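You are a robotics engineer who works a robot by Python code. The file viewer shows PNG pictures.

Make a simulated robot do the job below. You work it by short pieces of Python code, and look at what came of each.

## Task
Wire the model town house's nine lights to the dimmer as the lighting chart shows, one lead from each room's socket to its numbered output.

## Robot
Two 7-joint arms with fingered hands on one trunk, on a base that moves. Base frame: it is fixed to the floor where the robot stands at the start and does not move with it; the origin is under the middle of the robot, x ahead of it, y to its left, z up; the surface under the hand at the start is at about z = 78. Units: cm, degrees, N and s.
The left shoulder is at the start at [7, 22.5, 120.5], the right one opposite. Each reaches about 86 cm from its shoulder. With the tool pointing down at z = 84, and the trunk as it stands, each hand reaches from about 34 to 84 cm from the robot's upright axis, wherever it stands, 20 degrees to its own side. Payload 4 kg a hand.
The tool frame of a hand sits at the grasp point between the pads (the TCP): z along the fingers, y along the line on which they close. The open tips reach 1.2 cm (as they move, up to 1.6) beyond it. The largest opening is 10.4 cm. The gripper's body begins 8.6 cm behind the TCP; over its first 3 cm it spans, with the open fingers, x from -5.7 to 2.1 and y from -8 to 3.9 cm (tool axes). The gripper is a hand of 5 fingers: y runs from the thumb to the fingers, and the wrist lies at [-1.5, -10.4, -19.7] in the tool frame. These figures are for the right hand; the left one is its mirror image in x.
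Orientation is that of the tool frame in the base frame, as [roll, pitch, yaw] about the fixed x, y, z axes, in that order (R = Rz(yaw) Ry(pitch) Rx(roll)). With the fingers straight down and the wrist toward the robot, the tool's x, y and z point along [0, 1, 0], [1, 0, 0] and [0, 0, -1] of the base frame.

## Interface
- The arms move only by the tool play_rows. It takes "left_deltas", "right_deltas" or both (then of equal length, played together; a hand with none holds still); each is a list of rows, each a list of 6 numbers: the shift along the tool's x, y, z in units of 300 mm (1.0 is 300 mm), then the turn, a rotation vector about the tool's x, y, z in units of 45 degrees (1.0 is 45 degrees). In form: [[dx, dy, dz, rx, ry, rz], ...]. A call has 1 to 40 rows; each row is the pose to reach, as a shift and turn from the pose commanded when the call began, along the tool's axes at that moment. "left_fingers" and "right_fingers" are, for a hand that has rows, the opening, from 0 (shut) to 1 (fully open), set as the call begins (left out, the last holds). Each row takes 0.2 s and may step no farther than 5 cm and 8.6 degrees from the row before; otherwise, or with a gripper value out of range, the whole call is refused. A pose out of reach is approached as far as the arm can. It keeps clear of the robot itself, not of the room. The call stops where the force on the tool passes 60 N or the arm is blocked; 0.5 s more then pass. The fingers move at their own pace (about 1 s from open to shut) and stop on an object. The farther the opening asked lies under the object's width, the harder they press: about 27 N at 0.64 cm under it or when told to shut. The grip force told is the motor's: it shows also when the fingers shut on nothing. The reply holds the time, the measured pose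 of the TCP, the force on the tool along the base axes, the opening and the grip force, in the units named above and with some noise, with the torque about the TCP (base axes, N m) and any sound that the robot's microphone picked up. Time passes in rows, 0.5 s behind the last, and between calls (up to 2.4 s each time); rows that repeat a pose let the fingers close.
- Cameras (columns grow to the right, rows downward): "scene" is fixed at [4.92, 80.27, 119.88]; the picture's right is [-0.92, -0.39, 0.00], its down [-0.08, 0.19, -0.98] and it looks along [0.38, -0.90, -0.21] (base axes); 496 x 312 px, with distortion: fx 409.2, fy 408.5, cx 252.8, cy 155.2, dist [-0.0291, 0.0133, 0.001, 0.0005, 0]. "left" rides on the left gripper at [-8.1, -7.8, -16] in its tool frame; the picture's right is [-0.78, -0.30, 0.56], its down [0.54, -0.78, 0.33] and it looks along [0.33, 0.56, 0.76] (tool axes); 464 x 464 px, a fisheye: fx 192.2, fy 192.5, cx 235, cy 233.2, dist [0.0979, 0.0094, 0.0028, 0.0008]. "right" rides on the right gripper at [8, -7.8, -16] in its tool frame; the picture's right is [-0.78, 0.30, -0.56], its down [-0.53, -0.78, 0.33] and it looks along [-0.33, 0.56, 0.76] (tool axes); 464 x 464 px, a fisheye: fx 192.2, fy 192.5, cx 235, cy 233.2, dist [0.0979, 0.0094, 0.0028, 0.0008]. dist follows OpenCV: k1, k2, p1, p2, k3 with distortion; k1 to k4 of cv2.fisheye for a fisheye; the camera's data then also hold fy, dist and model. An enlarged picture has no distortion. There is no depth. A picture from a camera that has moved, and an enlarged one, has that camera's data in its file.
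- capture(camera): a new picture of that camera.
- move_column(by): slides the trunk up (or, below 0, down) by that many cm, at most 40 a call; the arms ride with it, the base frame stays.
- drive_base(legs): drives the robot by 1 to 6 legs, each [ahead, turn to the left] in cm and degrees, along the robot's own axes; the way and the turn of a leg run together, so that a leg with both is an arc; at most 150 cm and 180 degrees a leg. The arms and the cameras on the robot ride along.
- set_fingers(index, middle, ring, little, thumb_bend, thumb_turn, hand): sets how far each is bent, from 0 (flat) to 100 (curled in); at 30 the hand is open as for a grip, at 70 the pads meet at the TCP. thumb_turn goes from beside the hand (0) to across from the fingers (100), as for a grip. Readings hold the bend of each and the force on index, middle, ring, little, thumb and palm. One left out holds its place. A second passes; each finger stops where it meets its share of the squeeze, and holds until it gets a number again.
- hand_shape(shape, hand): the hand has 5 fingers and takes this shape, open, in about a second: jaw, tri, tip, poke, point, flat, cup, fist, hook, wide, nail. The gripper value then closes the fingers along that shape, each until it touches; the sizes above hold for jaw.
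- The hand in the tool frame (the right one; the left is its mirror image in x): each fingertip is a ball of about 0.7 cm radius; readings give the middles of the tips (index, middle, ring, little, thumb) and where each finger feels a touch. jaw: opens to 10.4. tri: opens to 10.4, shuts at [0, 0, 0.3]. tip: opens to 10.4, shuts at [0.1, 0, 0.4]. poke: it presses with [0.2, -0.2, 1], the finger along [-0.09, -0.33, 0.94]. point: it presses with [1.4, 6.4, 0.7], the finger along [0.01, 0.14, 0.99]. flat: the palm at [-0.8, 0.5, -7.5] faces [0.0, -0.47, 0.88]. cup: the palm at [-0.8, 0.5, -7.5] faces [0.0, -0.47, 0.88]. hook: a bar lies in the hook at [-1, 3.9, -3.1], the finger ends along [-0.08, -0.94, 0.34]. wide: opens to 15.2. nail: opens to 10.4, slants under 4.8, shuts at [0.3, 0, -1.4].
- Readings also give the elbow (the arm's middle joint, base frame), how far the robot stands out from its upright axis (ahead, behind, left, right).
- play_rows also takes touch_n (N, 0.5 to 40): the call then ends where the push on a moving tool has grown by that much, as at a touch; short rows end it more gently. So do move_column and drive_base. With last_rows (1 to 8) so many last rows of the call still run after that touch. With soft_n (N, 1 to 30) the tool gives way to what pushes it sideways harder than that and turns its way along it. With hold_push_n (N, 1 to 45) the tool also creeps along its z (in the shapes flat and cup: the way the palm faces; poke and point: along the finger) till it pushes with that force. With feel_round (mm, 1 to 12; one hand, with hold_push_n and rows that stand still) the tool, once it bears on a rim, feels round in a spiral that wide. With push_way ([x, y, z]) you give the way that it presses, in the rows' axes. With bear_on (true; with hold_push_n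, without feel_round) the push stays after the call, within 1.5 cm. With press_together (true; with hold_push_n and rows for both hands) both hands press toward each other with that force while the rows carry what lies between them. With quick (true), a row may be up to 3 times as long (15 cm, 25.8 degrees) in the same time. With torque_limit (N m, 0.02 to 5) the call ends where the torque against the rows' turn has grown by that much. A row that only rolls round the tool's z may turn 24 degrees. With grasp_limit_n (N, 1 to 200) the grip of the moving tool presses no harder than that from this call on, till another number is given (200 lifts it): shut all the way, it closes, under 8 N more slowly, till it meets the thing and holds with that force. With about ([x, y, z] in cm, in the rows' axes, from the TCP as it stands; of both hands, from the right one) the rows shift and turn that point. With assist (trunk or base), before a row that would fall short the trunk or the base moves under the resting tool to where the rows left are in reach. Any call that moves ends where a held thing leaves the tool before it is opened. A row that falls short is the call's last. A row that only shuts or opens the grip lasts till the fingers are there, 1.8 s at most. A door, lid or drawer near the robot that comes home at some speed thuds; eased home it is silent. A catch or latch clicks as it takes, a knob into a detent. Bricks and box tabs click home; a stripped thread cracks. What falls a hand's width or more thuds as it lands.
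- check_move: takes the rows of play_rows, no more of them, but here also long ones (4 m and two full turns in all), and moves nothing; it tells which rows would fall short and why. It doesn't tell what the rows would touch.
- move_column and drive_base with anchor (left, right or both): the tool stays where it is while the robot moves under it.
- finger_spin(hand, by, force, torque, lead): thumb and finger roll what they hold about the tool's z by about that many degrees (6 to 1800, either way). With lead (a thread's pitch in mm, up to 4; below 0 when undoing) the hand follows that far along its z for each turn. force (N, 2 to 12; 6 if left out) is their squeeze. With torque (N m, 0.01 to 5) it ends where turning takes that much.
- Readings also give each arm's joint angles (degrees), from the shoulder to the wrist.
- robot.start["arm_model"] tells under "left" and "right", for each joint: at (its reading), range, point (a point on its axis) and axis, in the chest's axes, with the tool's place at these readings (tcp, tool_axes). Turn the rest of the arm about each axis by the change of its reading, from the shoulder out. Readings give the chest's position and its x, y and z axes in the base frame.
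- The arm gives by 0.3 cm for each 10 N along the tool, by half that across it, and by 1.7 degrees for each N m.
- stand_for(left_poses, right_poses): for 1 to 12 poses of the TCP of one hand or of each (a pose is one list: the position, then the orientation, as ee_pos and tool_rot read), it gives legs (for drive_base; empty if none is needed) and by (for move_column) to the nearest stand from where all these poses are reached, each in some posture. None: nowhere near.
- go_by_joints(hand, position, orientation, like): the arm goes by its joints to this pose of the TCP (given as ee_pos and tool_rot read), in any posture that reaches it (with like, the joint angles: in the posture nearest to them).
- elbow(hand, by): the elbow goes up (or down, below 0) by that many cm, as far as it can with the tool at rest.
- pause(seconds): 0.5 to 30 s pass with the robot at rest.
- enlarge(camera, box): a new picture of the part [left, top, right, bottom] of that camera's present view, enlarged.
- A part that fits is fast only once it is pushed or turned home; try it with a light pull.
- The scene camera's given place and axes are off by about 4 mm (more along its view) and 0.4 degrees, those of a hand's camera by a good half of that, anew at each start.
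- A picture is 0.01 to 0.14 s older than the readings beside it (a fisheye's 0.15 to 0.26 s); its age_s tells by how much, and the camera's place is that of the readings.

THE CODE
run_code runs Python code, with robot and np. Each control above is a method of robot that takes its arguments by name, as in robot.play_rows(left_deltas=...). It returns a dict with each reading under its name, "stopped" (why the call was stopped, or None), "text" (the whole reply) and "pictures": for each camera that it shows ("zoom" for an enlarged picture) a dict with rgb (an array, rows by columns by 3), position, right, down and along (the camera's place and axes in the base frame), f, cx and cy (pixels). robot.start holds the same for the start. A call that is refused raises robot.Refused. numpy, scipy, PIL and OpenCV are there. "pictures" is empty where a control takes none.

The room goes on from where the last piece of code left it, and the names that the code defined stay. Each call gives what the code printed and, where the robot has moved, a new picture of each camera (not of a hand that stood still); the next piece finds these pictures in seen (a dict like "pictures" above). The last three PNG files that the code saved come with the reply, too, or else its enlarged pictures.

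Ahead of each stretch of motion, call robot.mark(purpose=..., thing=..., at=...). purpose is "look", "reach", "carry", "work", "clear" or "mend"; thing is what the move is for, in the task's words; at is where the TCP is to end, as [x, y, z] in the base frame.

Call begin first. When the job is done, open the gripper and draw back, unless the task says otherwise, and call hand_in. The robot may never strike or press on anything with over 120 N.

Request:
begin()

```text
The code runs in /workdir/runs/start0.
t: 0.0
left_ee_pos: [50.05, -9.22, 116.38]
left_tool_rot: [-180.0, 0.1, 90.1]
left_wrist_force: [-0.6, -0.5, -0.2]
left_torque: [0.0, 0.02, 0.0]
left_gripper_width: 10.36
left_gripper_force: 0.1
left_shape: jaw
left_bend: [30.0, 30.0, 30.0, 30.0, 30.0, 97.0]
left_finger forces: [0.0, 0.0, 0.0, 0.0, 0.1, 0.0]
left_fingertips: [[-0.57, 5.82, 0.32], [1.12, 5.84, 0.39], [2.79, 5.98, -0.01], [4.3, 5.68, -1.94], [0.01, -5.91, 0.28]]
left_joint angles: [100.1, 2.4, -73.1, 92.7, 62.8, -105.3, 82.6]
left_elbow: [39.41, 21.87, 126.88]
right_ee_pos: [36.81, -42.2, 107.48]
right_tool_rot: [-180.0, 0.0, 90.0]
right_wrist_force: [0.0, 0.0, 0.2]
right_torque: [-0.01, 0.0, -0.01]
right_gripper_width: 10.36
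right_gripper_force: 0.0
right_shape: jaw
right_bend: [30.0, 30.0, 30.0, 30.0, 30.0, 97.0]
right_finger forces: [0.0, 0.1, 0.1, 0.0, 0.0, 0.1]
right_fingertips: [[0.59, 5.77, 0.25], [-1.2, 5.95, 0.39], [-2.81, 5.97, 0.0], [-4.27, 5.72, -1.88], [0.07, -5.89, 0.19]]
right_joint angles: [29.5, 131.0, -39.6, 132.6, 100.1, -30.1, 23.9]
right_elbow: [-2.13, -48.31, 139.04]
trunk travel left (down, up): [-70.0, 24.0]
robot x, y, heading: [-0.14, -0.02, 0.1]
stands out: [57.7, 27.0, 30.8, 55.7]
chest position: [0.07, -0.14, 120.5]
chest axes: [[1.0, 0.0, -0.0001], [0.0, 1.0, 0.0002], [0.0001, -0.0002, 1.0]]
at 0 s; pictures: scene, right, left
```

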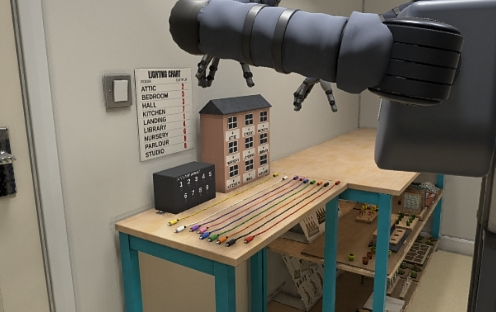

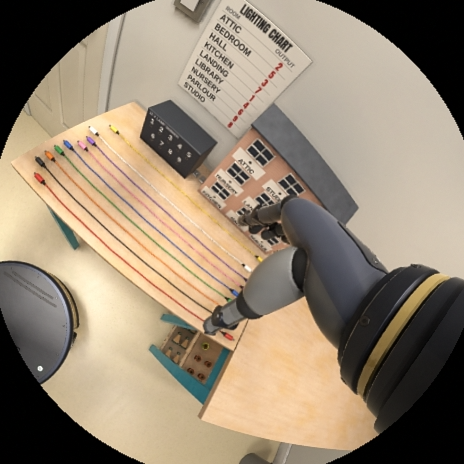

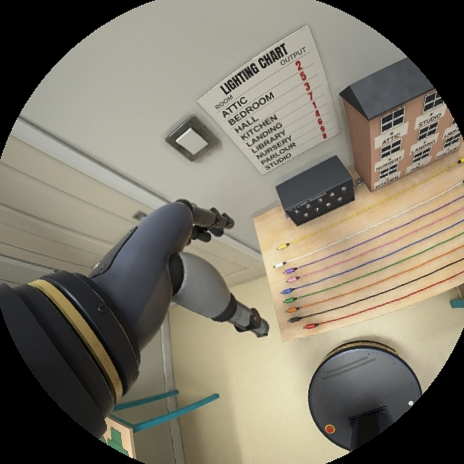

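```python
import json
print({k:(v if k not in('pictures','text') else '') for k,v in robot.start.items()})
for c,p in robot.start['pictures'].items():
    print(c,{k:v for k,v in p.items() if k!='rgb'})
r=robot.enlarge(camera='scene',box=[125,55,205,165])
r=robot.enlarge(camera='scene',box=[190,90,280,200])
r=robot.enlarge(camera='scene',box=[140,150,240,250])
```

```text
{'stopped': None, 'text': '', 't': 0.0, 'left_ee_pos': [50.05, -9.22, 116.38], 'left_tool_rot': [-180.0, 0.1, 90.1], 'left_wrist_force': [-0.6, -0.5, -0.2], 'left_torque': [0.0, 0.02, 0.0], 'left_gripper_width': 10.36, 'left_gripper_force': 0.1, 'left_shape': 'jaw', 'left_bend': [30.0, 30.0, 30.0, 30.0, 30.0, 97.0], 'left_finger forces': [0.0, 0.0, 0.0, 0.0, 0.1, 0.0], 'left_fingertips': [[-0.57, 5.82, 0.32], [1.12, 5.84, 0.39], [2.79, 5.98, -0.01], [4.3, 5.68, -1.94], [0.01, -5.91, 0.28]], 'left_joint angles': [100.1, 2.4, -73.1, 92.7, 62.8, -105.3, 82.6], 'left_elbow': [39.41, 21.87, 126.88], 'right_ee_pos': [36.81, -42.2, 107.48], 'right_tool_rot': [-180.0, 0.0, 90.0], 'right_wrist_force': [0.0, 0.0, 0.2], 'right_torque': [-0.01, 0.0, -0.01], 'right_gripper_width': 10.36, 'right_gripper_force': 0.0, 'right_shape': 'jaw', 'right_bend': [30.0, 30.0, 30.0, 30.0, 30.0, 97.0], 'right_finger forces': [0.0, 0.1, 0.1, 0.0, 0.0, 0.1], 'right_fingertips': [[0.59, 5.77, 0.25], [-1.2, 5.95, 0.39], [-2.81, 5.97, 0.0], [-4.27, 5.72, -1.88], [0.07, -5.89, 0.19]], 'right_joint angles': [29.5, 131.0, -39.6, 132.6, 100.1, -30.1, 23.9], 'right_elbow': [-2.13, -48.31, 139.04], 'trunk travel left (down, up)': [-70.0, 24.0], 'robot x, y, heading': [-0.14, -0.02, 0.1], 'stands out': [57.7, 27.0, 30.8, 55.7], 'chest position': [0.07, -0.14, 120.5], 'chest axes': [[1.0, 0.0, -0.0001], [0.0, 1.0, 0.0002], [0.0001, -0.0002, 1.0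]], 'pictures': '', 'arm_model': {'left': {'at': [100.08, 2.4, -73.11, 92.73, 62.81, -105.26, 82.62], 'range': [[-66.0, 170.0], [-23.0, 147.0], [-147.0, 147.0], [2.0, 144.0], [-164.0, 164.0], [-115.0, 115.0], [-172.0, 172.0]], 'point': [[6.98, 15.52, 0.0], [6.98, 22.52, 0.0], [16.72, 22.94, 1.74], [39.42, 22.0, 6.37], [40.81, 12.5, 9.57], [39.58, -7.67, 15.57], [42.89, -7.67, 11.18]], 'axis': [[0.0, -1.0, 0.0002], [-0.1752, 0.0002, 0.9845], [-0.9837, -0.042, -0.1751], [0.1797, -0.2905, -0.9399], [0.0582, 0.9569, -0.2846], [-0.7914, -0.1296, -0.5975], [-0.6024, -0.0009, 0.7982]], 'slides': [False, False, False, False, False, False, False], 'tcp': [50.04, -9.16, -4.15], 'tool_axes': [[-0.0014, 1.0, 0.0001], [1.0, 0.0014, 0.0008], [0.0008, 0.0001, -1.0]]}, 'right': {'at': [29.54, 131.02, -39.61, 132.61, 100.13, -30.09, 23.88], 'range': [[-66.0, 170.0], [-23.0, 147.0], [-147.0, 147.0], [2.0, 144.0], [-164.0, 164.0], [-115.0, 115.0], [-172.0, 172.0]], 'point': [[6.98, -15.48, 0.01], [6.98, -22.48, 0.01], [3.78, -29.94, 5.67], [-1.88, -48.21, 18.78], [7.67, -47.87, 15.45], [26.37, -43.6, 6.71], [29.68, -43.6, 2.31]], 'axis': [[0.0, -1.0, 0.0002], [-0.87, -0.0001, -0.4931], [-0.3236, -0.7544, 0.5711], [0.268, 0.5058, 0.82], [0.8869, 0.2028, -0.415], [0.3232, -0.9144, 0.2438], [0.602, -0.0001, -0.7985]], 'slides': [False, False, False, False, False, False, False], 'tcp': [36.82, -42.1, -13.02], 'tool_axes': [[0.0001, 1.0, -0.0001], [1.0, -0.0001, 0.0002], [0.0002, -0.0001, -1.0]]}}}
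scene {'position': array([  4.92,  80.27, 119.88]), 'right': array([-0.9195, -0.393 ,  0.    ]), 'down': array([-0.083 ,  0.1942, -0.9774]), 'along': array([ 0.3841, -0.8988, -0.2112]), 'f': 409.2, 'cx': 252.8, 'cy': 155.2, 'fy': 408.5, 'dist': array([-0.0291,  0.0133,  0.001 ,  0.0005,  0.    ]), 'model': 'radial', 'age_s': 0.031}
right {'position': array([ 29.04, -34.13, 123.32]), 'right': array([ 0.295 , -0.776 ,  0.5574]), 'down': array([-0.7762, -0.5348, -0.3339]), 'along': array([ 0.5572, -0.3341, -0.7602]), 'f': 192.2, 'cx': 235.0, 'cy': 233.2, 'fy': 192.5, 'dist': array([0.0979, 0.0094, 0.0028, 0.0008]), 'model': 'fisheye', 'age_s': 0.195}
left {'position': array([ 42.28, -17.22, 132.21]), 'right': array([-0.2925, -0.7771, -0.5574]), 'down': array([-0.7783,  0.532 , -0.3334]), 'along': array([ 0.5556,  0.3364, -0.7604]), 'f': 192.2, 'cx': 235.0, 'cy': 233.2, 'fy': 192.5, 'dist': array([0.0979, 0.0094, 0.0028, 0.0008]), 'model': 'fisheye', 'age_s': 0.188}
at 0 s; pictures: 002_zoom.png, 003_zoom.png, 004_zoom.png
```

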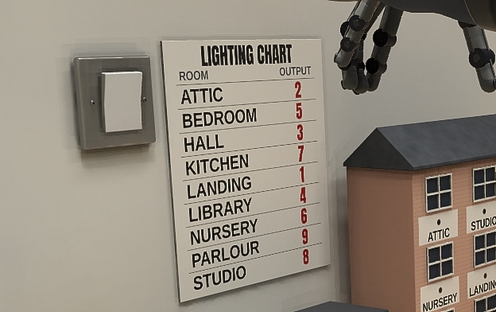

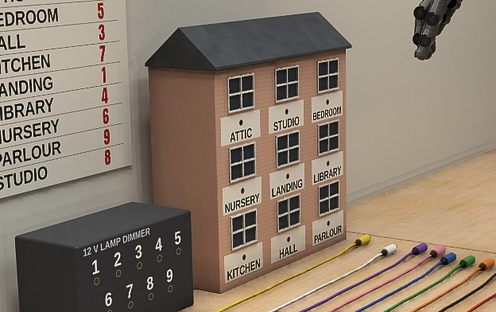

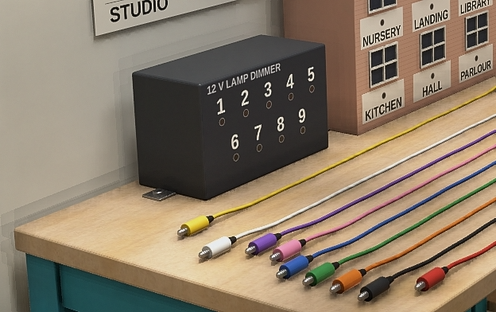

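```python
from PIL import Image
import cv2, os
print(os.listdir('.'))
Z={}
def zoom(name,cam,box,save=True,scale=2):
    r=robot.enlarge(camera=cam,box=box)
    p=r['pictures']['zoom']; Z[name]=p
    im=Image.fromarray(p['rgb']); 
    if save: im.resize((im.width*scale,im.height*scale),Image.LANCZOS).save(name+'.png')
    print(name,p['rgb'].shape,{k:v for k,v in p.items() if k!='rgb'})
    return p
zoom('s_plugL','scene',[160,205,260,260])
zoom('s_plugR','scene',[265,160,350,205])
zoom('s_house','scene',[215,100,280,195])
```

```text
['now.json', '.link', '.new', '.mark', '.shown', 'printed.txt', 'pics']
s_plugL (312, 496, 3) {'position': array([  4.92,  80.27, 119.88]), 'right': array([-0.9195, -0.393 ,  0.    ]), 'down': array([-0.083 ,  0.1942, -0.9774]), 'along': array([ 0.3841, -0.8988, -0.2112]), 'f': 2023.5, 'cx': 460.3, 'cy': -227.9, 'age_s': 0.031}
s_plugR (312, 496, 3) {'position': array([  4.92,  80.27, 119.88]), 'right': array([-0.9195, -0.393 ,  0.    ]), 'down': array([-0.083 ,  0.1942, -0.9774]), 'along': array([ 0.3841, -0.8988, -0.2112]), 'f': 2383.7, 'cx': -71.0, 'cy': -3.8, 'age_s': 0.031}
s_house (312, 496, 3) {'position': array([  4.92,  80.27, 119.88]), 'right': array([-0.9195, -0.393 ,  0.    ]), 'down': array([-0.083 ,  0.1942, -0.9774]), 'along': array([ 0.3841, -0.8988, -0.2112]), 'f': 1339.8, 'cx': 265.2, 'cy': 181.0, 'age_s': 0.031}
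at 0 s; pictures: s_plugL.png, s_plugR.png, s_house.png
```

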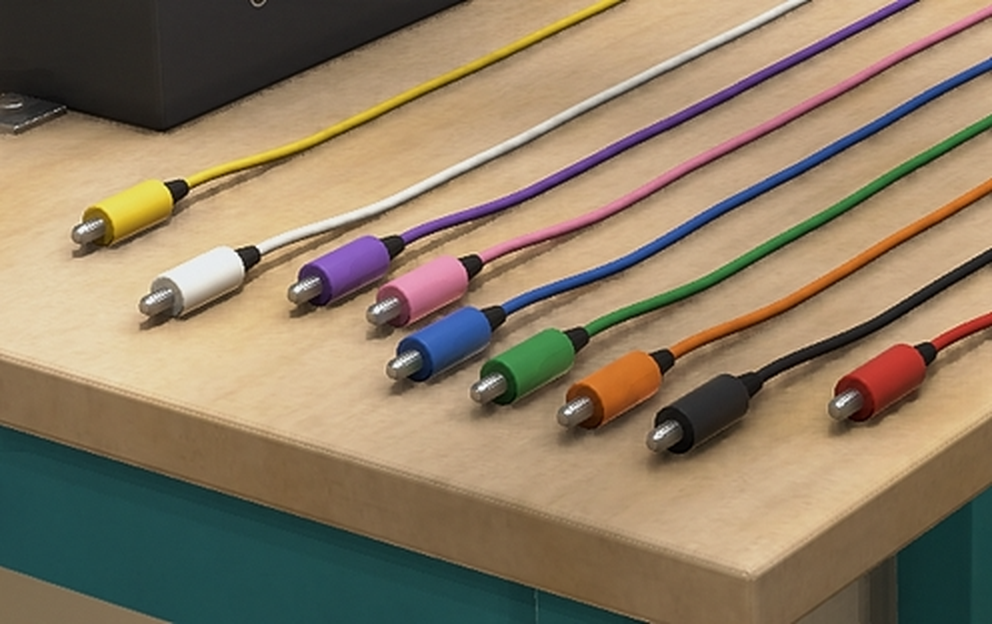

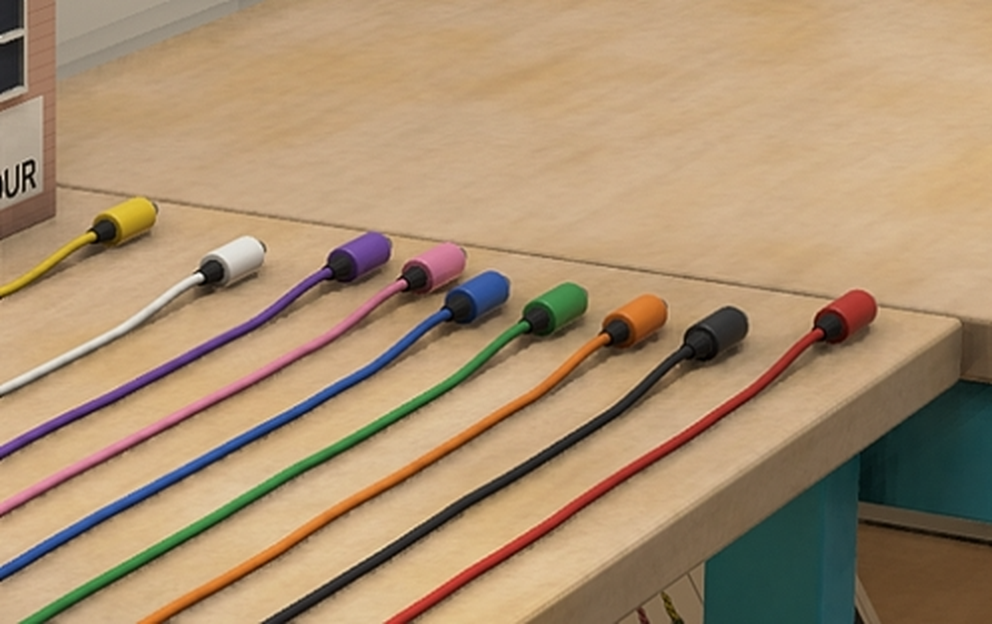

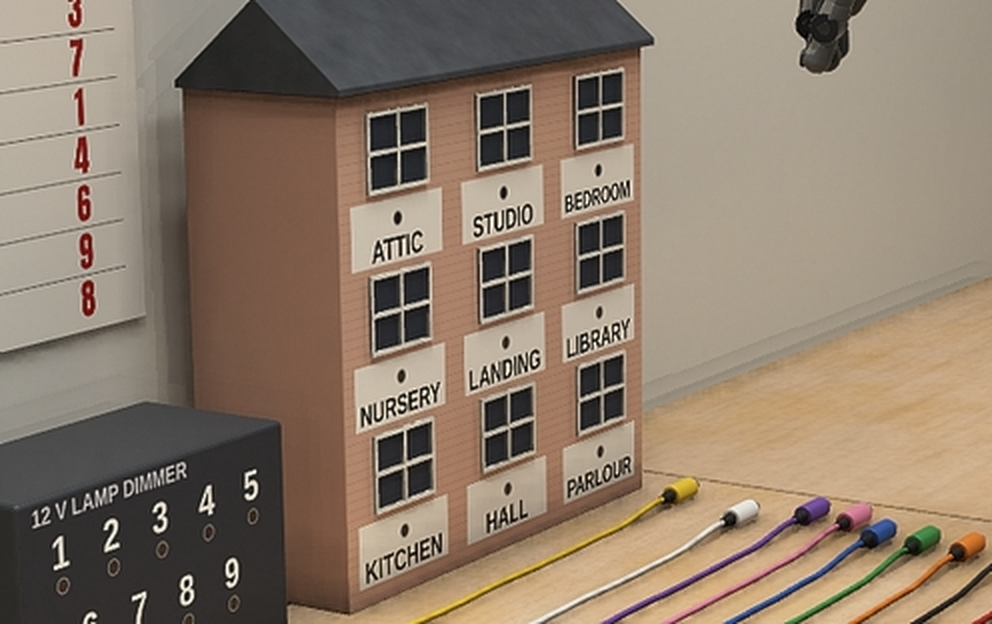

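```python
zoom('l_dim','left',[265,145,365,235])
zoom('l_house','left',[340,80,464,200])
zoom('l_plugL','left',[255,230,355,340])
```

```text
l_dim (464, 464, 3) {'position': array([ 42.28, -17.22, 132.21]), 'right': array([-0.2925, -0.7771, -0.5574]), 'down': array([-0.7783,  0.532 , -0.3334]), 'along': array([ 0.5556,  0.3364, -0.7604]), 'f': 719.9, 'cx': -113.4, 'cy': 423.5, 'age_s': 0.188}
l_house (464, 464, 3) {'position': array([ 42.28, -17.22, 132.21]), 'right': array([-0.2925, -0.7771, -0.5574]), 'down': array([-0.7783,  0.532 , -0.3334]), 'along': array([ 0.5556,  0.3364, -0.7604]), 'f': 237.0, 'cx': -44.5, 'cy': 508.2, 'age_s': 0.188}
l_plugL (464, 464, 3) {'position': array([ 42.28, -17.22, 132.21]), 'right': array([-0.2925, -0.7771, -0.5574]), 'down': array([-0.7783,  0.532 , -0.3334]), 'along': array([ 0.5556,  0.3364, -0.7604]), 'f': 680.9, 'cx': -57.8, 'cy': 12.4, 'age_s': 0.188}
at 0 s; pictures: l_dim.png, l_house.png, l_plugL.png
```

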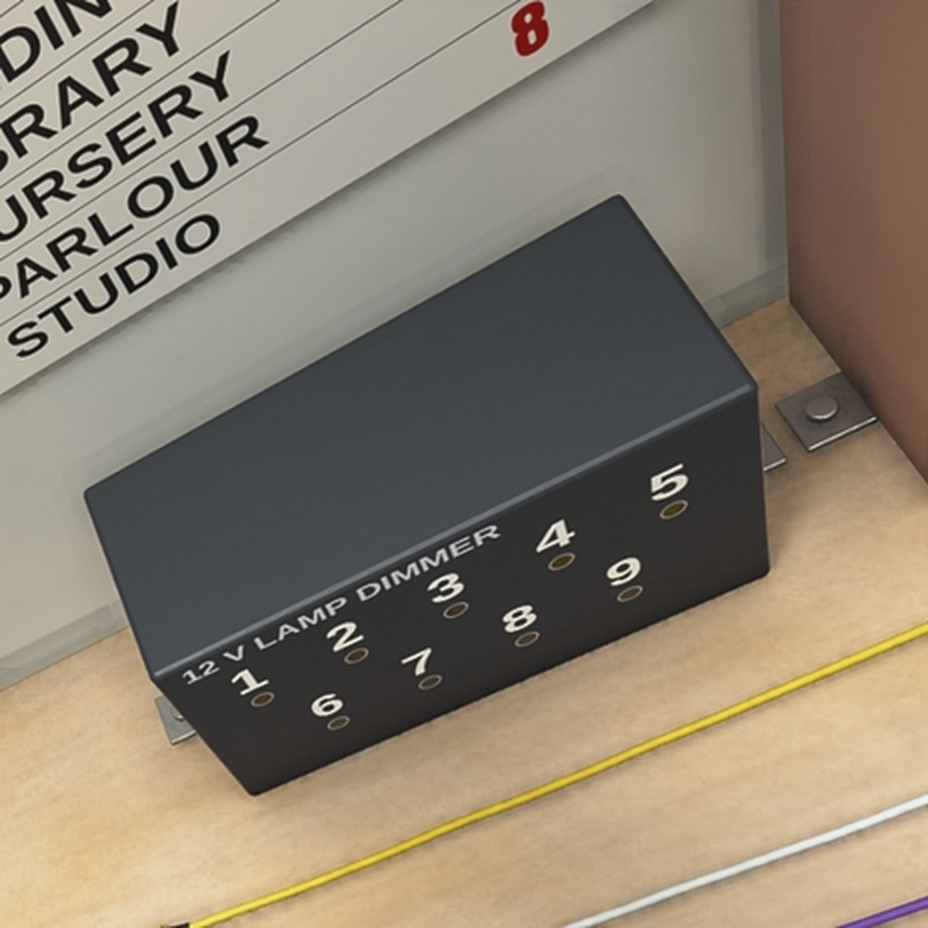

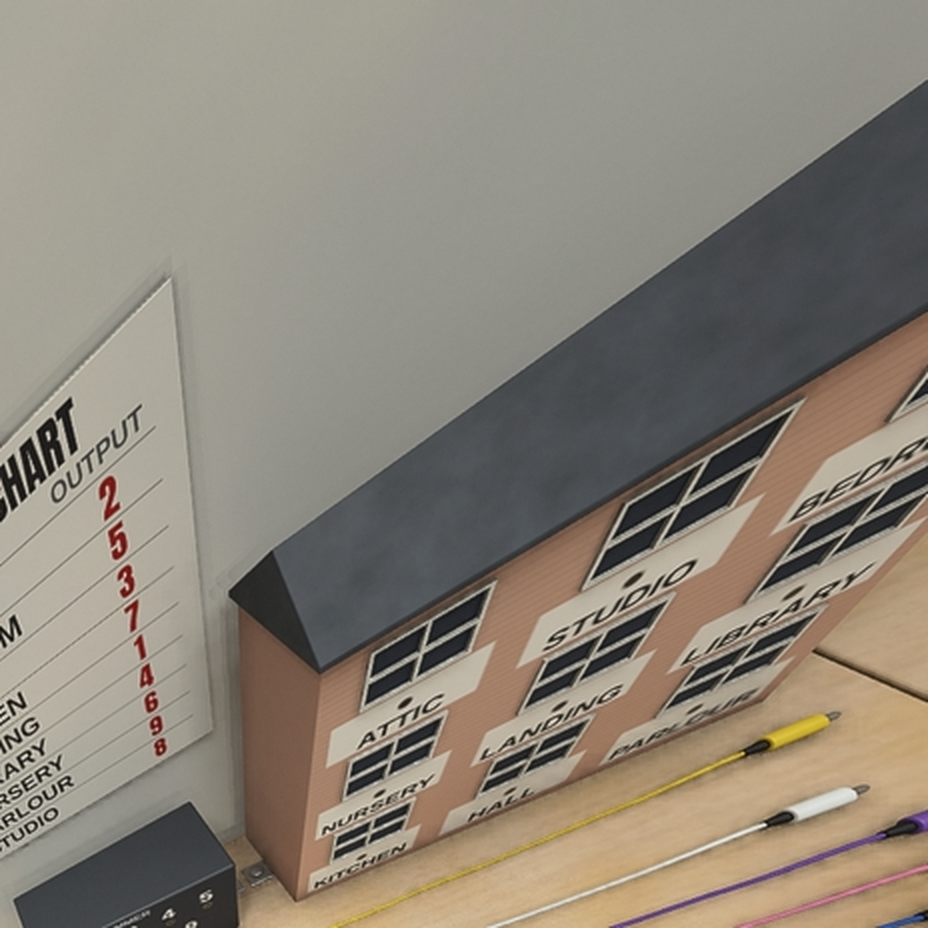

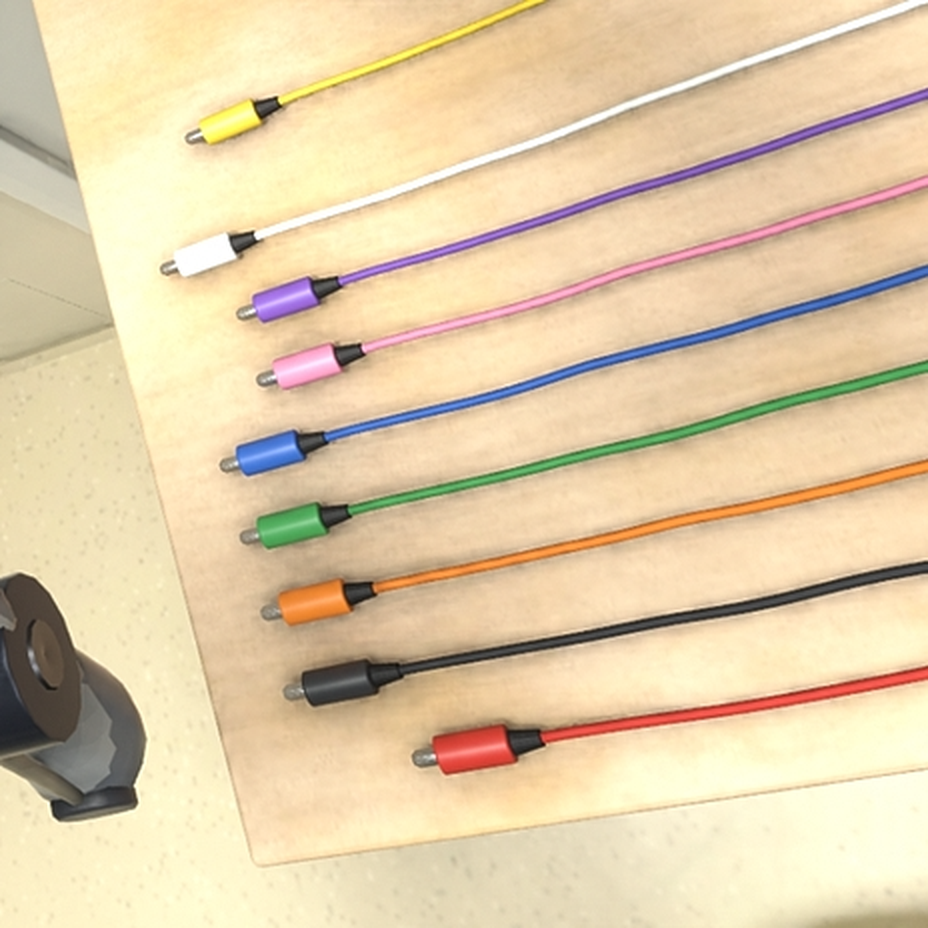

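```python
zoom('r_dim','right',[130,90,225,185])
zoom('r_house','right',[195,130,315,260])
zoom('r_plugL','right',[25,110,130,195])
```

```text
r_dim (464, 464, 3) {'position': array([ 29.04, -34.13, 123.32]), 'right': array([ 0.295 , -0.776 ,  0.5574]), 'down': array([-0.7762, -0.5348, -0.3339]), 'along': array([ 0.5572, -0.3341, -0.7602]), 'f': 688.1, 'cx': 484.7, 'cy': 638.9, 'age_s': 0.195}
r_house (464, 464, 3) {'position': array([ 29.04, -34.13, 123.32]), 'right': array([ 0.295 , -0.776 ,  0.5574]), 'down': array([-0.7762, -0.5348, -0.3339]), 'along': array([ 0.5572, -0.3341, -0.7602]), 'f': 621.2, 'cx': 156.9, 'cy': 373.1, 'age_s': 0.195}
r_plugL (464, 464, 3) {'position': array([ 29.04, -34.13, 123.32]), 'right': array([ 0.295 , -0.776 ,  0.5574]), 'down': array([-0.7762, -0.5348, -0.3339]), 'along': array([ 0.5572, -0.3341, -0.7602]), 'f': 406.5, 'cx': 705.0, 'cy': 482.3, 'age_s': 0.195}
at 0 s; pictures: r_dim.png, r_house.png, r_plugL.png
```

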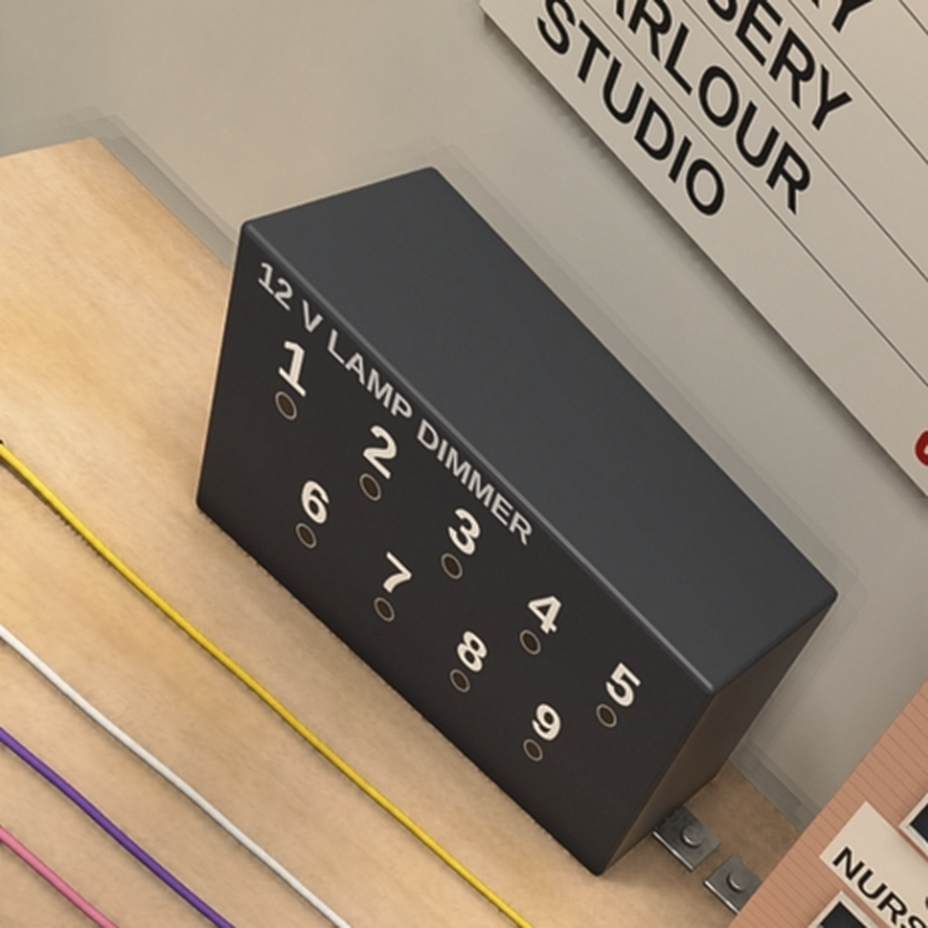

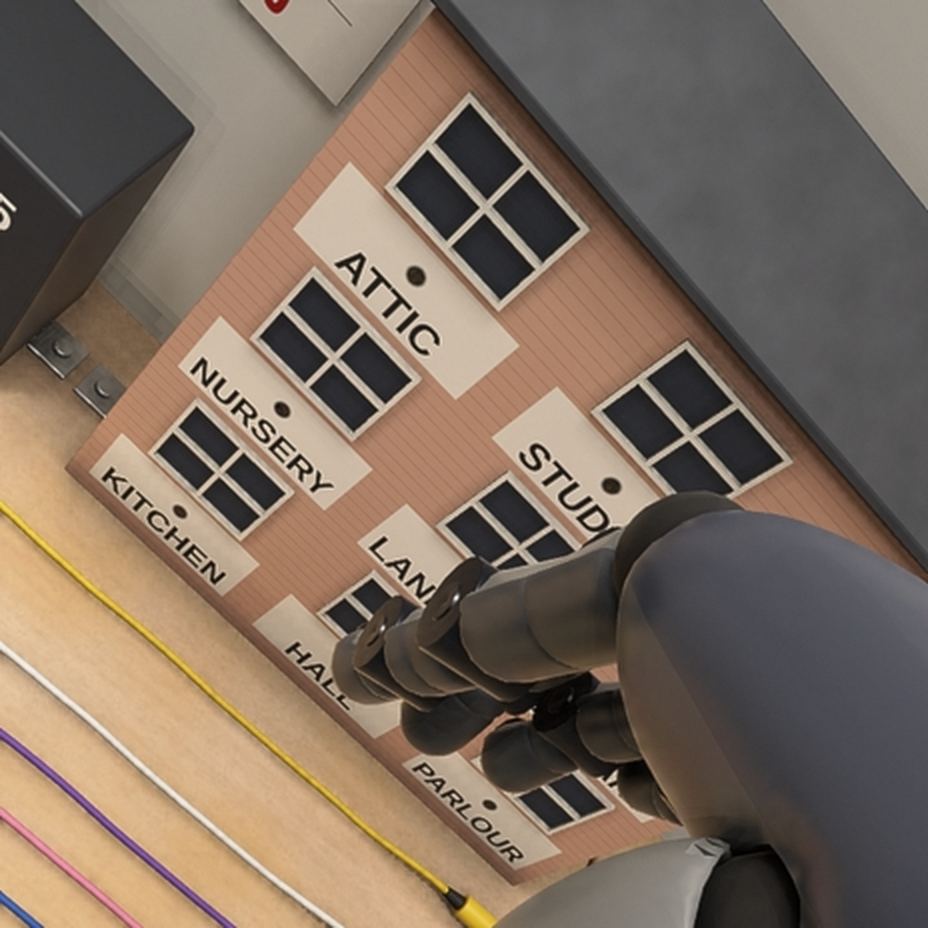

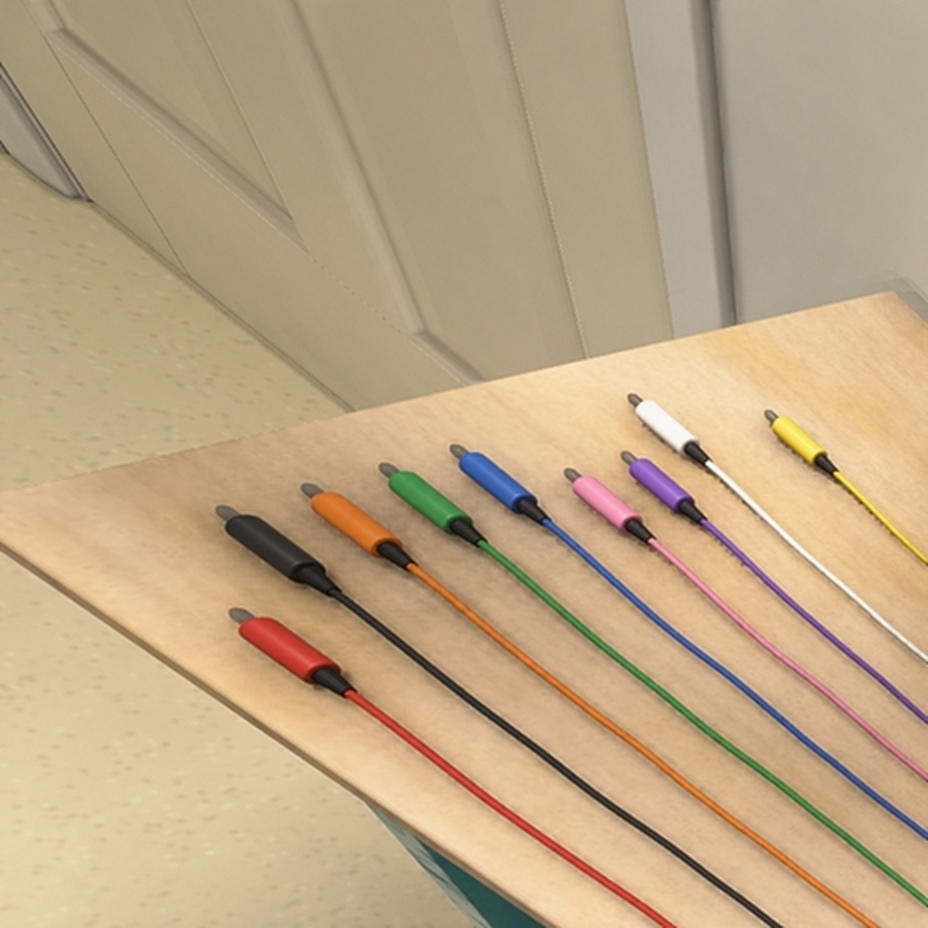

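```python
np.set_printoptions(precision=2,suppress=True,linewidth=160)
def ray(p,u,v,s=2):
    u=(u+0.5)/s-0.5; v=(v+0.5)/s-0.5
    x=(u-p['cx'])/p['f']; y=(v-p['cy'])/p.get('fy',p['f'])
    if p.get('model')=='fisheye':
        q=cv2.fisheye.undistortPoints(np.array([[[x,y]]],float),np.eye(3),np.array(p['dist'],float)); x,y=q[0,0]
    elif p.get('model')=='radial':
        q=cv2.undistortPoints(np.array([[[x,y]]],float),np.eye(3),np.array(p['dist'],float)); x,y=q[0,0]
    d=x*np.array(p['right'])+y*np.array(p['down'])+np.array(p['along'])
    return np.array(p['position'],float),d/np.linalg.norm(d)
def tri(rays):
    A=np.zeros((3,3));b=np.zeros(3)
    for o,d in rays:
        M=np.eye(3)-np.outer(d,d);A+=M;b+=M@o
    X=np.linalg.solve(A,b)
    return X,np.array([np.linalg.norm(np.cross(X-o,d)) for o,d in rays])
def onz(r,z):
    o,d=r; return o+d*(z-o[2])/d[2]
zoom('s_dim','scene',[165,160,225,210])
dl={1:(262,699),2:(356,656),3:(455,610),4:(561,561),5:(673,509),6:(337,722),7:(429,682),8:(527,639),9:(629,593)}
dr={1:(286,405),2:(370,487),3:(451,565),4:(530,642),5:(606,715),6:(306,535),7:(384,608),8:(459,680),9:(533,749)}
for k in dl:
    print(k,*tri([ray(Z['l_dim'],*dl[k]),ray(Z['r_dim'],*dr[k])]))
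hs={'ATTIC':(398,217),'STUDIO':(504,192),'BEDROOM':(598,169),'NURSERY':(401,376),'LANDING':(506,342),'LIBRARY':(599,312),'KITCHEN':(404,530),'HALL':(507,488),'PARLOUR':(600,451)}
hl={'ATTIC':(405,704),'STUDIO':(633,579),'NURSERY':(379,792),'LANDING':(559,706),'LIBRARY':(795,594),'KITCHEN':(362,857),'HALL':(510,794),'PARLOUR':(696,713)}
hr={'ATTIC':(416,275),'STUDIO':(611,485),'NURSERY':(282,409),'KITCHEN':(180,511),'PARLOUR':(489,804)}
for k in hs:
    rs=[ray(Z['s_house'],*hs[k])]
    if k in hl: rs.append(ray(Z['l_house'],*hl[k]))
    if k in hr: rs.append(ray(Z['r_house'],*hr[k]))
    if len(rs)>1: print(k,*tri(rs))
cols=['yellow','white','purple','pink','blue','green','orange','black','red']
pl=dict(zip(cols,[(186,138),(161,269),(237,314),(257,380),(220,466),(240,538),(261,613),(284,692),(413,758)]))
pr=dict(zip(cols,[(766,411),(630,395),(623,452),(566,469),(452,446),(381,464),(303,484),(217,506),(230,609)]))
ps=dict(zip(cols,[(76,238),(144,307),(292,298),(371,317),(391,372),(475,394),(561,417),(651,444),(833,410)]))
for k in cols:
    print(k,*tri([ray(Z['l_plugL'],*pl[k]),ray(Z['r_plugL'],*pr[k]),ray(Z['s_plugL'],*ps[k])]))
```

```text
s_dim (312, 496, 3) {'position': array([  4.92,  80.27, 119.88]), 'right': array([-0.92, -0.39,  0.  ]), 'down': array([-0.08,  0.19, -0.98]), 'along': array([ 0.38, -0.9 , -0.21]), 'f': 2540.3, 'cx': 607.3, 'cy': -29.9, 'age_s': 0.031}
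1 [ 69.41 -16.46  86.24] [0.2 0.2]
2 [ 68.89 -19.75  86.18] [0.21 0.21]
3 [ 68.37 -23.03  86.16] [0.2 0.2]
4 [ 67.86 -26.35  86.09] [0.2 0.2]
5 [ 67.33 -29.66  86.08] [0.2 0.2]
6 [ 69.23 -18.09  82.24] [0.19 0.19]
7 [ 68.65 -21.39  82.27] [0.21 0.21]
8 [ 68.08 -24.69  82.25] [0.19 0.19]
9 [ 67.6  -28.    82.19] [0.2 0.2]
ATTIC [ 65.16 -42.18  98.49] [0.59 0.22 0.5 ]
STUDIO [ 63.58 -52.04  98.48] [0.6  0.24 0.44]
NURSERY [ 65.28 -42.27  90.1 ] [0.7  0.28 0.47]
LANDING [ 63.53 -52.27  89.8 ] [0.44 0.44]
LIBRARY [ 61.85 -62.14  89.79] [0.35 0.35]
KITCHEN [ 65.23 -42.26  81.76] [0.72 0.23 0.55]
HALL [ 63.31 -52.01  81.54] [0.38 0.38]
PARLOUR [ 61.8  -61.73  81.81] [0.63 0.2  0.59]
yellow [66.94 -5.17 79.04] [0.23 0.63 0.84]
white [62.43 -1.73 79.07] [0.2  0.59 0.77]
purple [59.28 -3.78 79.02] [0.19 0.6  0.78]
pink [56.63 -3.34 79.06] [0.18 0.56 0.73]
blue [54.37 -0.53 79.04] [0.18 0.52 0.69]
green [51.73 -0.09 79.07] [0.17 0.51 0.66]
orange [49.1   0.36 79.08] [0.16 0.48 0.63]
black [46.46  0.81 79.04] [0.17 0.49 0.64]
red [43.18 -2.47 79.06] [0.17 0.44 0.59]
at 0 s; pictures: s_dim.png
```

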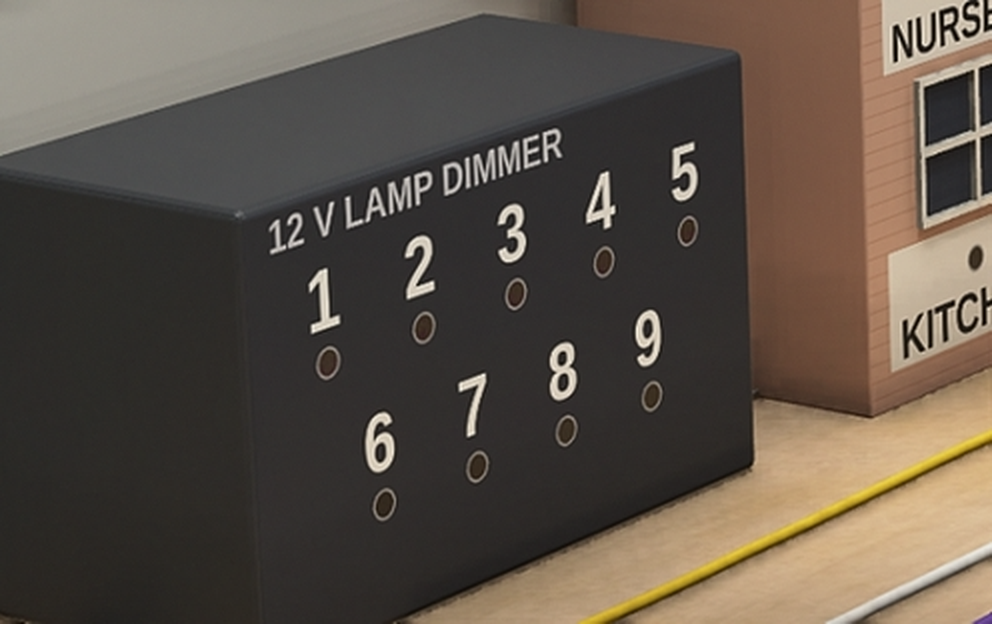

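```python
zoom('r_plugR','right',[195,245,295,345])
zoom('r_tab','right',[130,290,300,460])
zoom('s_all','scene',[250,120,496,312])
```

```text
r_plugR (464, 464, 3) {'position': array([ 29.04, -34.13, 123.32]), 'right': array([ 0.29, -0.78,  0.56]), 'down': array([-0.78, -0.53, -0.33]), 'along': array([ 0.56, -0.33, -0.76]), 'f': 792.4, 'cx': 184.6, 'cy': -48.8, 'age_s': 0.195}
r_tab (464, 464, 3) {'position': array([ 29.04, -34.13, 123.32]), 'right': array([ 0.29, -0.78,  0.56]), 'down': array([-0.78, -0.53, -0.33]), 'along': array([ 0.56, -0.33, -0.76]), 'f': 174.3, 'cx': 373.5, 'cy': 90.1, 'age_s': 0.195}
s_all (312, 496, 3) {'position': array([  4.92,  80.27, 119.88]), 'right': array([-0.92, -0.39,  0.  ]), 'down': array([-0.08,  0.19, -0.98]), 'along': array([ 0.38, -0.9 , -0.21]), 'f': 656.7, 'cx': 81.1, 'cy': 57.2, 'age_s': 0.031}
at 0 s; pictures: r_plugR.png, r_tab.png, s_all.png
```

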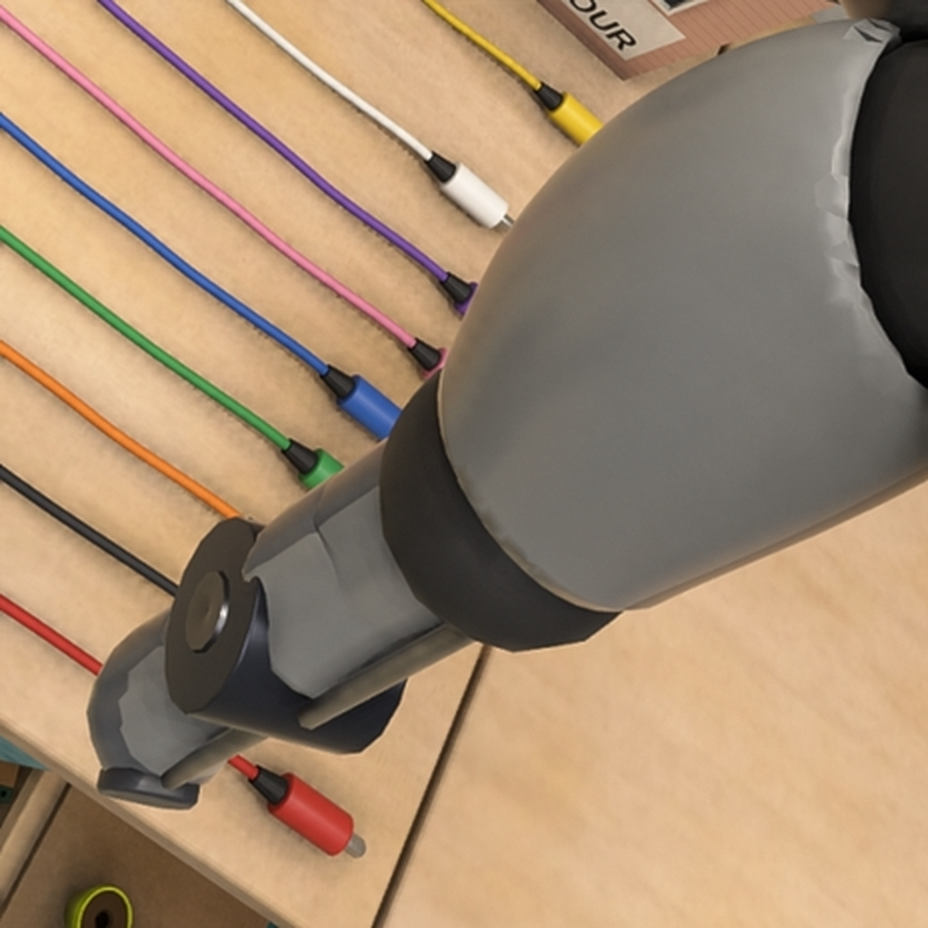

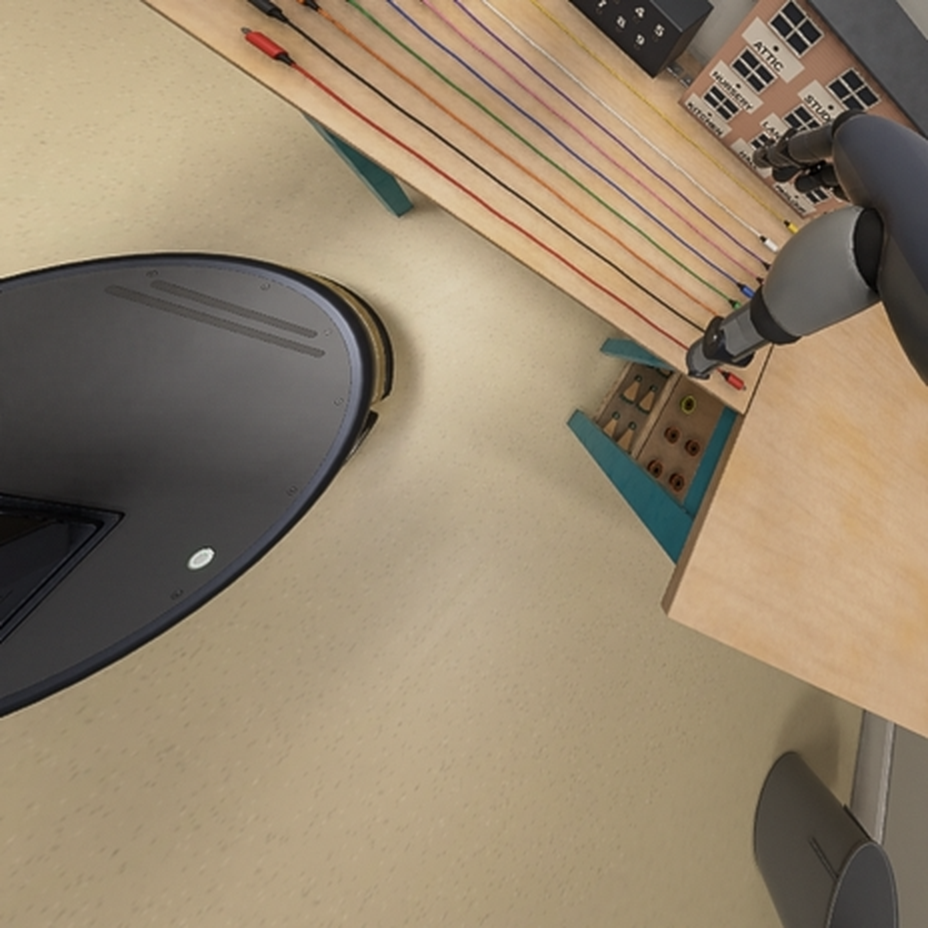

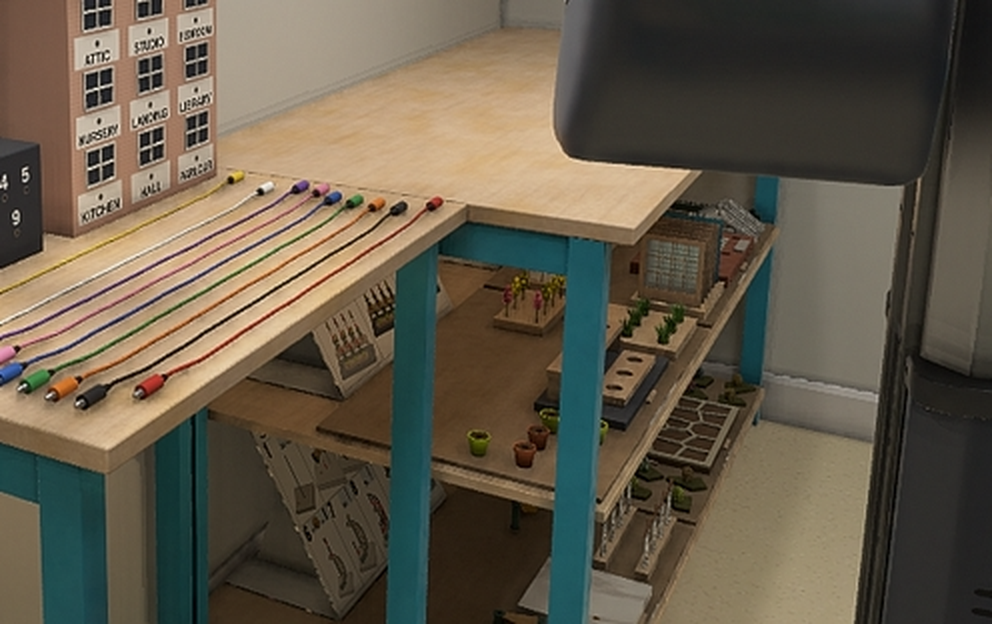

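```python
from scipy.spatial.transform import Rotation as Rot
from scipy.optimize import least_squares
OBS=[]  # (pointname, cam, pic, u, v, scale)
def add(cam,pic,d,pref='',s=2):
    for k,uv in d.items(): OBS.append((pref+str(k),cam,pic,uv[0],uv[1],s))
ds={1:(327.5,362),2:(424,327.5),3:(516,294),4:(603.5,262),5:(688,231),6:(384,504),7:(477.5,466.5),8:(566.5,430.5),9:(652,396)}
add('left','l_dim',dl,'D');add('right','r_dim',dr,'D');add('scene','s_dim',ds,'D')
add('scene','s_house',hs);add('left','l_house',hl);add('right','r_house',hr)
# cable / relief joints (well defined points)
add('left','l_plugL',dict(zip(cols,[(279,102),(255,236),(339,282),(362,349),(326,437),(349,511),(373,588),(400,670),(541,738)])),'JL_')
add('right','r_plugL',dict(zip(cols,[(834,471),(706,460),(700,519),(650,539),(544,519),(480,540),(409,564),(335,592),(347,692)])),'JL_')
add('scene','s_plugL',dict(zip(cols,[(187,185),(259,252),(403,241),(480,260),(503,311),(586,334),(672,357),(761,378),(934,348)])),'JL_')
add('scene','s_plugR',dict(zip(cols,[(95,236),(202,276),(331,271),(405,284),(449,312),(527,325),(608,337),(690,351),(819,332)])),'JR_')
add('right','r_plugR',{'yellow':(538,88),'white':(430,157),'purple':(446,279),'pink':(414,344),'blue':(326,371),'green':(287,446),'red':(254,772)},'JR_')
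add('left','l_house',{'yellow':(744,753),'white':(766,824),'purple':(884,833)},'JR_')
add('left','l_plugL',{'TFL':(255,865)});add('scene','s_plugL',{'TFL':(750,573)})
add('right','r_tab',{'TFR':(744,412),'B2':(671,613)});add('scene','s_plugR',{'TFR':(961,319)});add('scene','s_all',{'B2':(636,231)})
add('right','r_dim',{'DBR':(601,876),'DTL':(245,226),'DTR':(712,691),'DBL':(198,503)});add('left','l_dim',{'DBR':(768,573),'DTL':(156,679),'DTR':(753,386),'DBL':(253,796)});add('scene','s_dim',{'DBR':(753,467),'DTL':(240,215),'DTR':(738,53)})
add('right','r_house',{'HBL':(66,467),'HBR':(514,885)});add('left','l_house',{'HBL':(297,901),'HBR':(759,703)});add('scene','s_house',{'HBL':(350,612),'HBR':(641,488)})
CE={'scene':np.zeros(6),'left':np.zeros(6),'right':np.zeros(6)}
def corr(p,cam,e=None):
    e=CE[cam] if e is None else e
    M=np.array([p['right'],p['down'],p['along']],float).T
    U,_,Vt=np.linalg.svd(M);M=U@Vt
    q=dict(p);q['position']=np.array(p['position'],float)+M@e[:3]
    M2=M@Rot.from_rotvec(np.radians(e[3:])).as_matrix()
    q['right'],q['down'],q['along']=M2.T
    return q
def proj(p,X,s=2):
    d=np.asarray(X,float)-p['position']
    x=d@p['right'];y=d@p['down'];z=d@p['along']
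    if p.get('model')=='fisheye':
        r=np.hypot(x,y);th=np.arctan2(r,z);k=p['dist']
        t=th*(1+k[0]*th**2+k[1]*th**4+k[2]*th**6+k[3]*th**8);x=x/r*t;y=y/r*t
    else:
        x=x/z;y=y/z
        if p.get('model')=='radial':
            k=p['dist'];r2=x*x+y*y;f=1+k[0]*r2+k[1]*r2**2
            x,y=x*f+2*k[2]*x*y+k[3]*(r2+2*x*x),y*f+k[2]*(r2+2*y*y)+2*k[3]*x*y
    u=p['f']*x+p['cx'];v=p.get('fy',p['f'])*y+p['cy']
    return np.stack([(u+0.5)*s-0.5,(v+0.5)*s-0.5],-1)
names=sorted({o[0] for o in OBS if sum(q[0]==o[0] for q in OBS)>1})
X0=np.array([tri([ray(Z[o[2]],o[3],o[4],o[5]) for o in OBS if o[0]==n])[0] for n in names])
ix={n:i for i,n in enumerate(names)}
camn=['scene','left','right']
sig=np.array([[.4,.4,.7,.4,.4,.4],[.22,.22,.3,.22,.22,.22],[.22,.22,.3,.22,.22,.22]])
def res(x):
    E=x[:18].reshape(3,6);zt=x[18];zp=x[19];X=x[20:].reshape(-1,3)
    r=list((E/sig).ravel())
    P={}
    for n,c,pic,u,v,s in OBS:
        if n not in ix: continue
        if pic not in P:P[pic]=corr(Z[pic],c,E[camn.index(c)])
        w=1.0 if n[0]=='D' and n[1].isdigit() else (1.5 if n in hs or n[0]=='J' else 3)
        r+=list((proj(P[pic],X[ix[n]],s)-[u,v])/w)
    for n in names:
        if n[:2] in('JL','JR'): r.append((X[ix[n],2]-zp)/0.05)
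        if n in('TFL','TFR','DBR','DBL','HBL','HBR'): r.append((X[ix[n],2]-zt)/0.1)
    r.append((zt-78)/0.3)
    for grp in (['D1','D2','D3','D4','D5'],['D6','D7','D8','D9'],['ATTIC','STUDIO'],['NURSERY','LANDING','LIBRARY'],['KITCHEN','HALL','PARLOUR']):
        z=np.array([X[ix[g],2] for g in grp]);r+=list((z-z.mean())/0.02)
    for grp in (['ATTIC','NURSERY','KITCHEN'],['STUDIO','LANDING','HALL'],['LIBRARY','PARLOUR']):
        z=np.array([X[ix[g],:2] for g in grp]);r+=list(((z-z.mean(0))/0.02).ravel())
    return np.array(r)
sol=least_squares(res,np.r_[np.zeros(18),78,78.6,X0.ravel()],loss='soft_l1')
E=sol.x[:18].reshape(3,6);print(E,sol.x[18:20],np.sqrt(np.mean(sol.fun**2)))
PT={n:sol.x[20:].reshape(-1,3)[ix[n]] for n in names}
for c,e in zip(camn,E):CE[c]=e
for n in names:print(n,PT[n])
```

```text
[[-0.19  0.08 -0.29  0.13 -0.22  0.5 ]
 [ 0.01 -0.11 -0.08 -0.11  0.06  0.02]
 [-0.15  0.11  0.12 -0.22 -0.08 -0.28]] [78.27 78.93] 0.4149916258647664
ATTIC [ 65.44 -42.24  98.39]
B2 [ 12.19 -63.4   77.69]
D1 [ 69.7  -16.39  85.41]
D2 [ 69.14 -19.73  85.41]
D3 [ 68.58 -23.06  85.41]
D4 [ 68.04 -26.42  85.41]
D5 [ 67.49 -29.76  85.41]
D6 [ 69.42 -18.07  81.44]
D7 [ 68.86 -21.4   81.45]
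D8 [ 68.3  -24.75  81.44]
D9 [ 67.76 -28.1   81.45]
DBL [ 70.34 -13.91  78.29]
DBR [ 67.28 -32.41  78.3 ]
DTL [ 70.24 -13.96  89.55]
DTR [ 67.27 -32.3   89.56]
HALL [ 63.81 -52.09  81.65]
HBL [ 66.37 -37.49  78.32]
HBR [ 61.52 -66.81  78.27]
JL_black [45.81 -3.45 78.92]
JL_blue [53.75 -4.7  78.95]
JL_green [51.11 -4.25 78.93]
JL_orange [48.46 -3.8  78.92]
JL_pink [56.   -7.49 78.94]
JL_purple [58.6  -7.9  78.95]
JL_red [42.53 -6.66 78.94]
JL_white [61.82 -5.8  78.94]
JL_yellow [66.37 -9.28 78.94]
JR_blue [ 44.93 -57.98  78.94]
JR_green [ 42.28 -57.51  78.93]
JR_pink [ 47.2  -60.8   78.91]
JR_purple [ 49.84 -61.27  78.93]
JR_red [ 33.74 -59.87  78.95]
JR_white [ 53.49 -59.21  78.93]
JR_yellow [ 58.46 -62.73  78.92]
KITCHEN [ 65.44 -42.24  81.65]
LANDING [ 63.81 -52.09  90.02]
LIBRARY [ 62.12 -61.93  90.02]
NURSERY [ 65.44 -42.24  90.02]
PARLOUR [ 62.12 -61.93  81.66]
STUDIO [ 63.81 -52.09  98.39]
TFL [42.1   4.8  78.21]
TFR [ 30.45 -65.28  78.28]
at 0 s; pictures: none, as the robot has not moved
```

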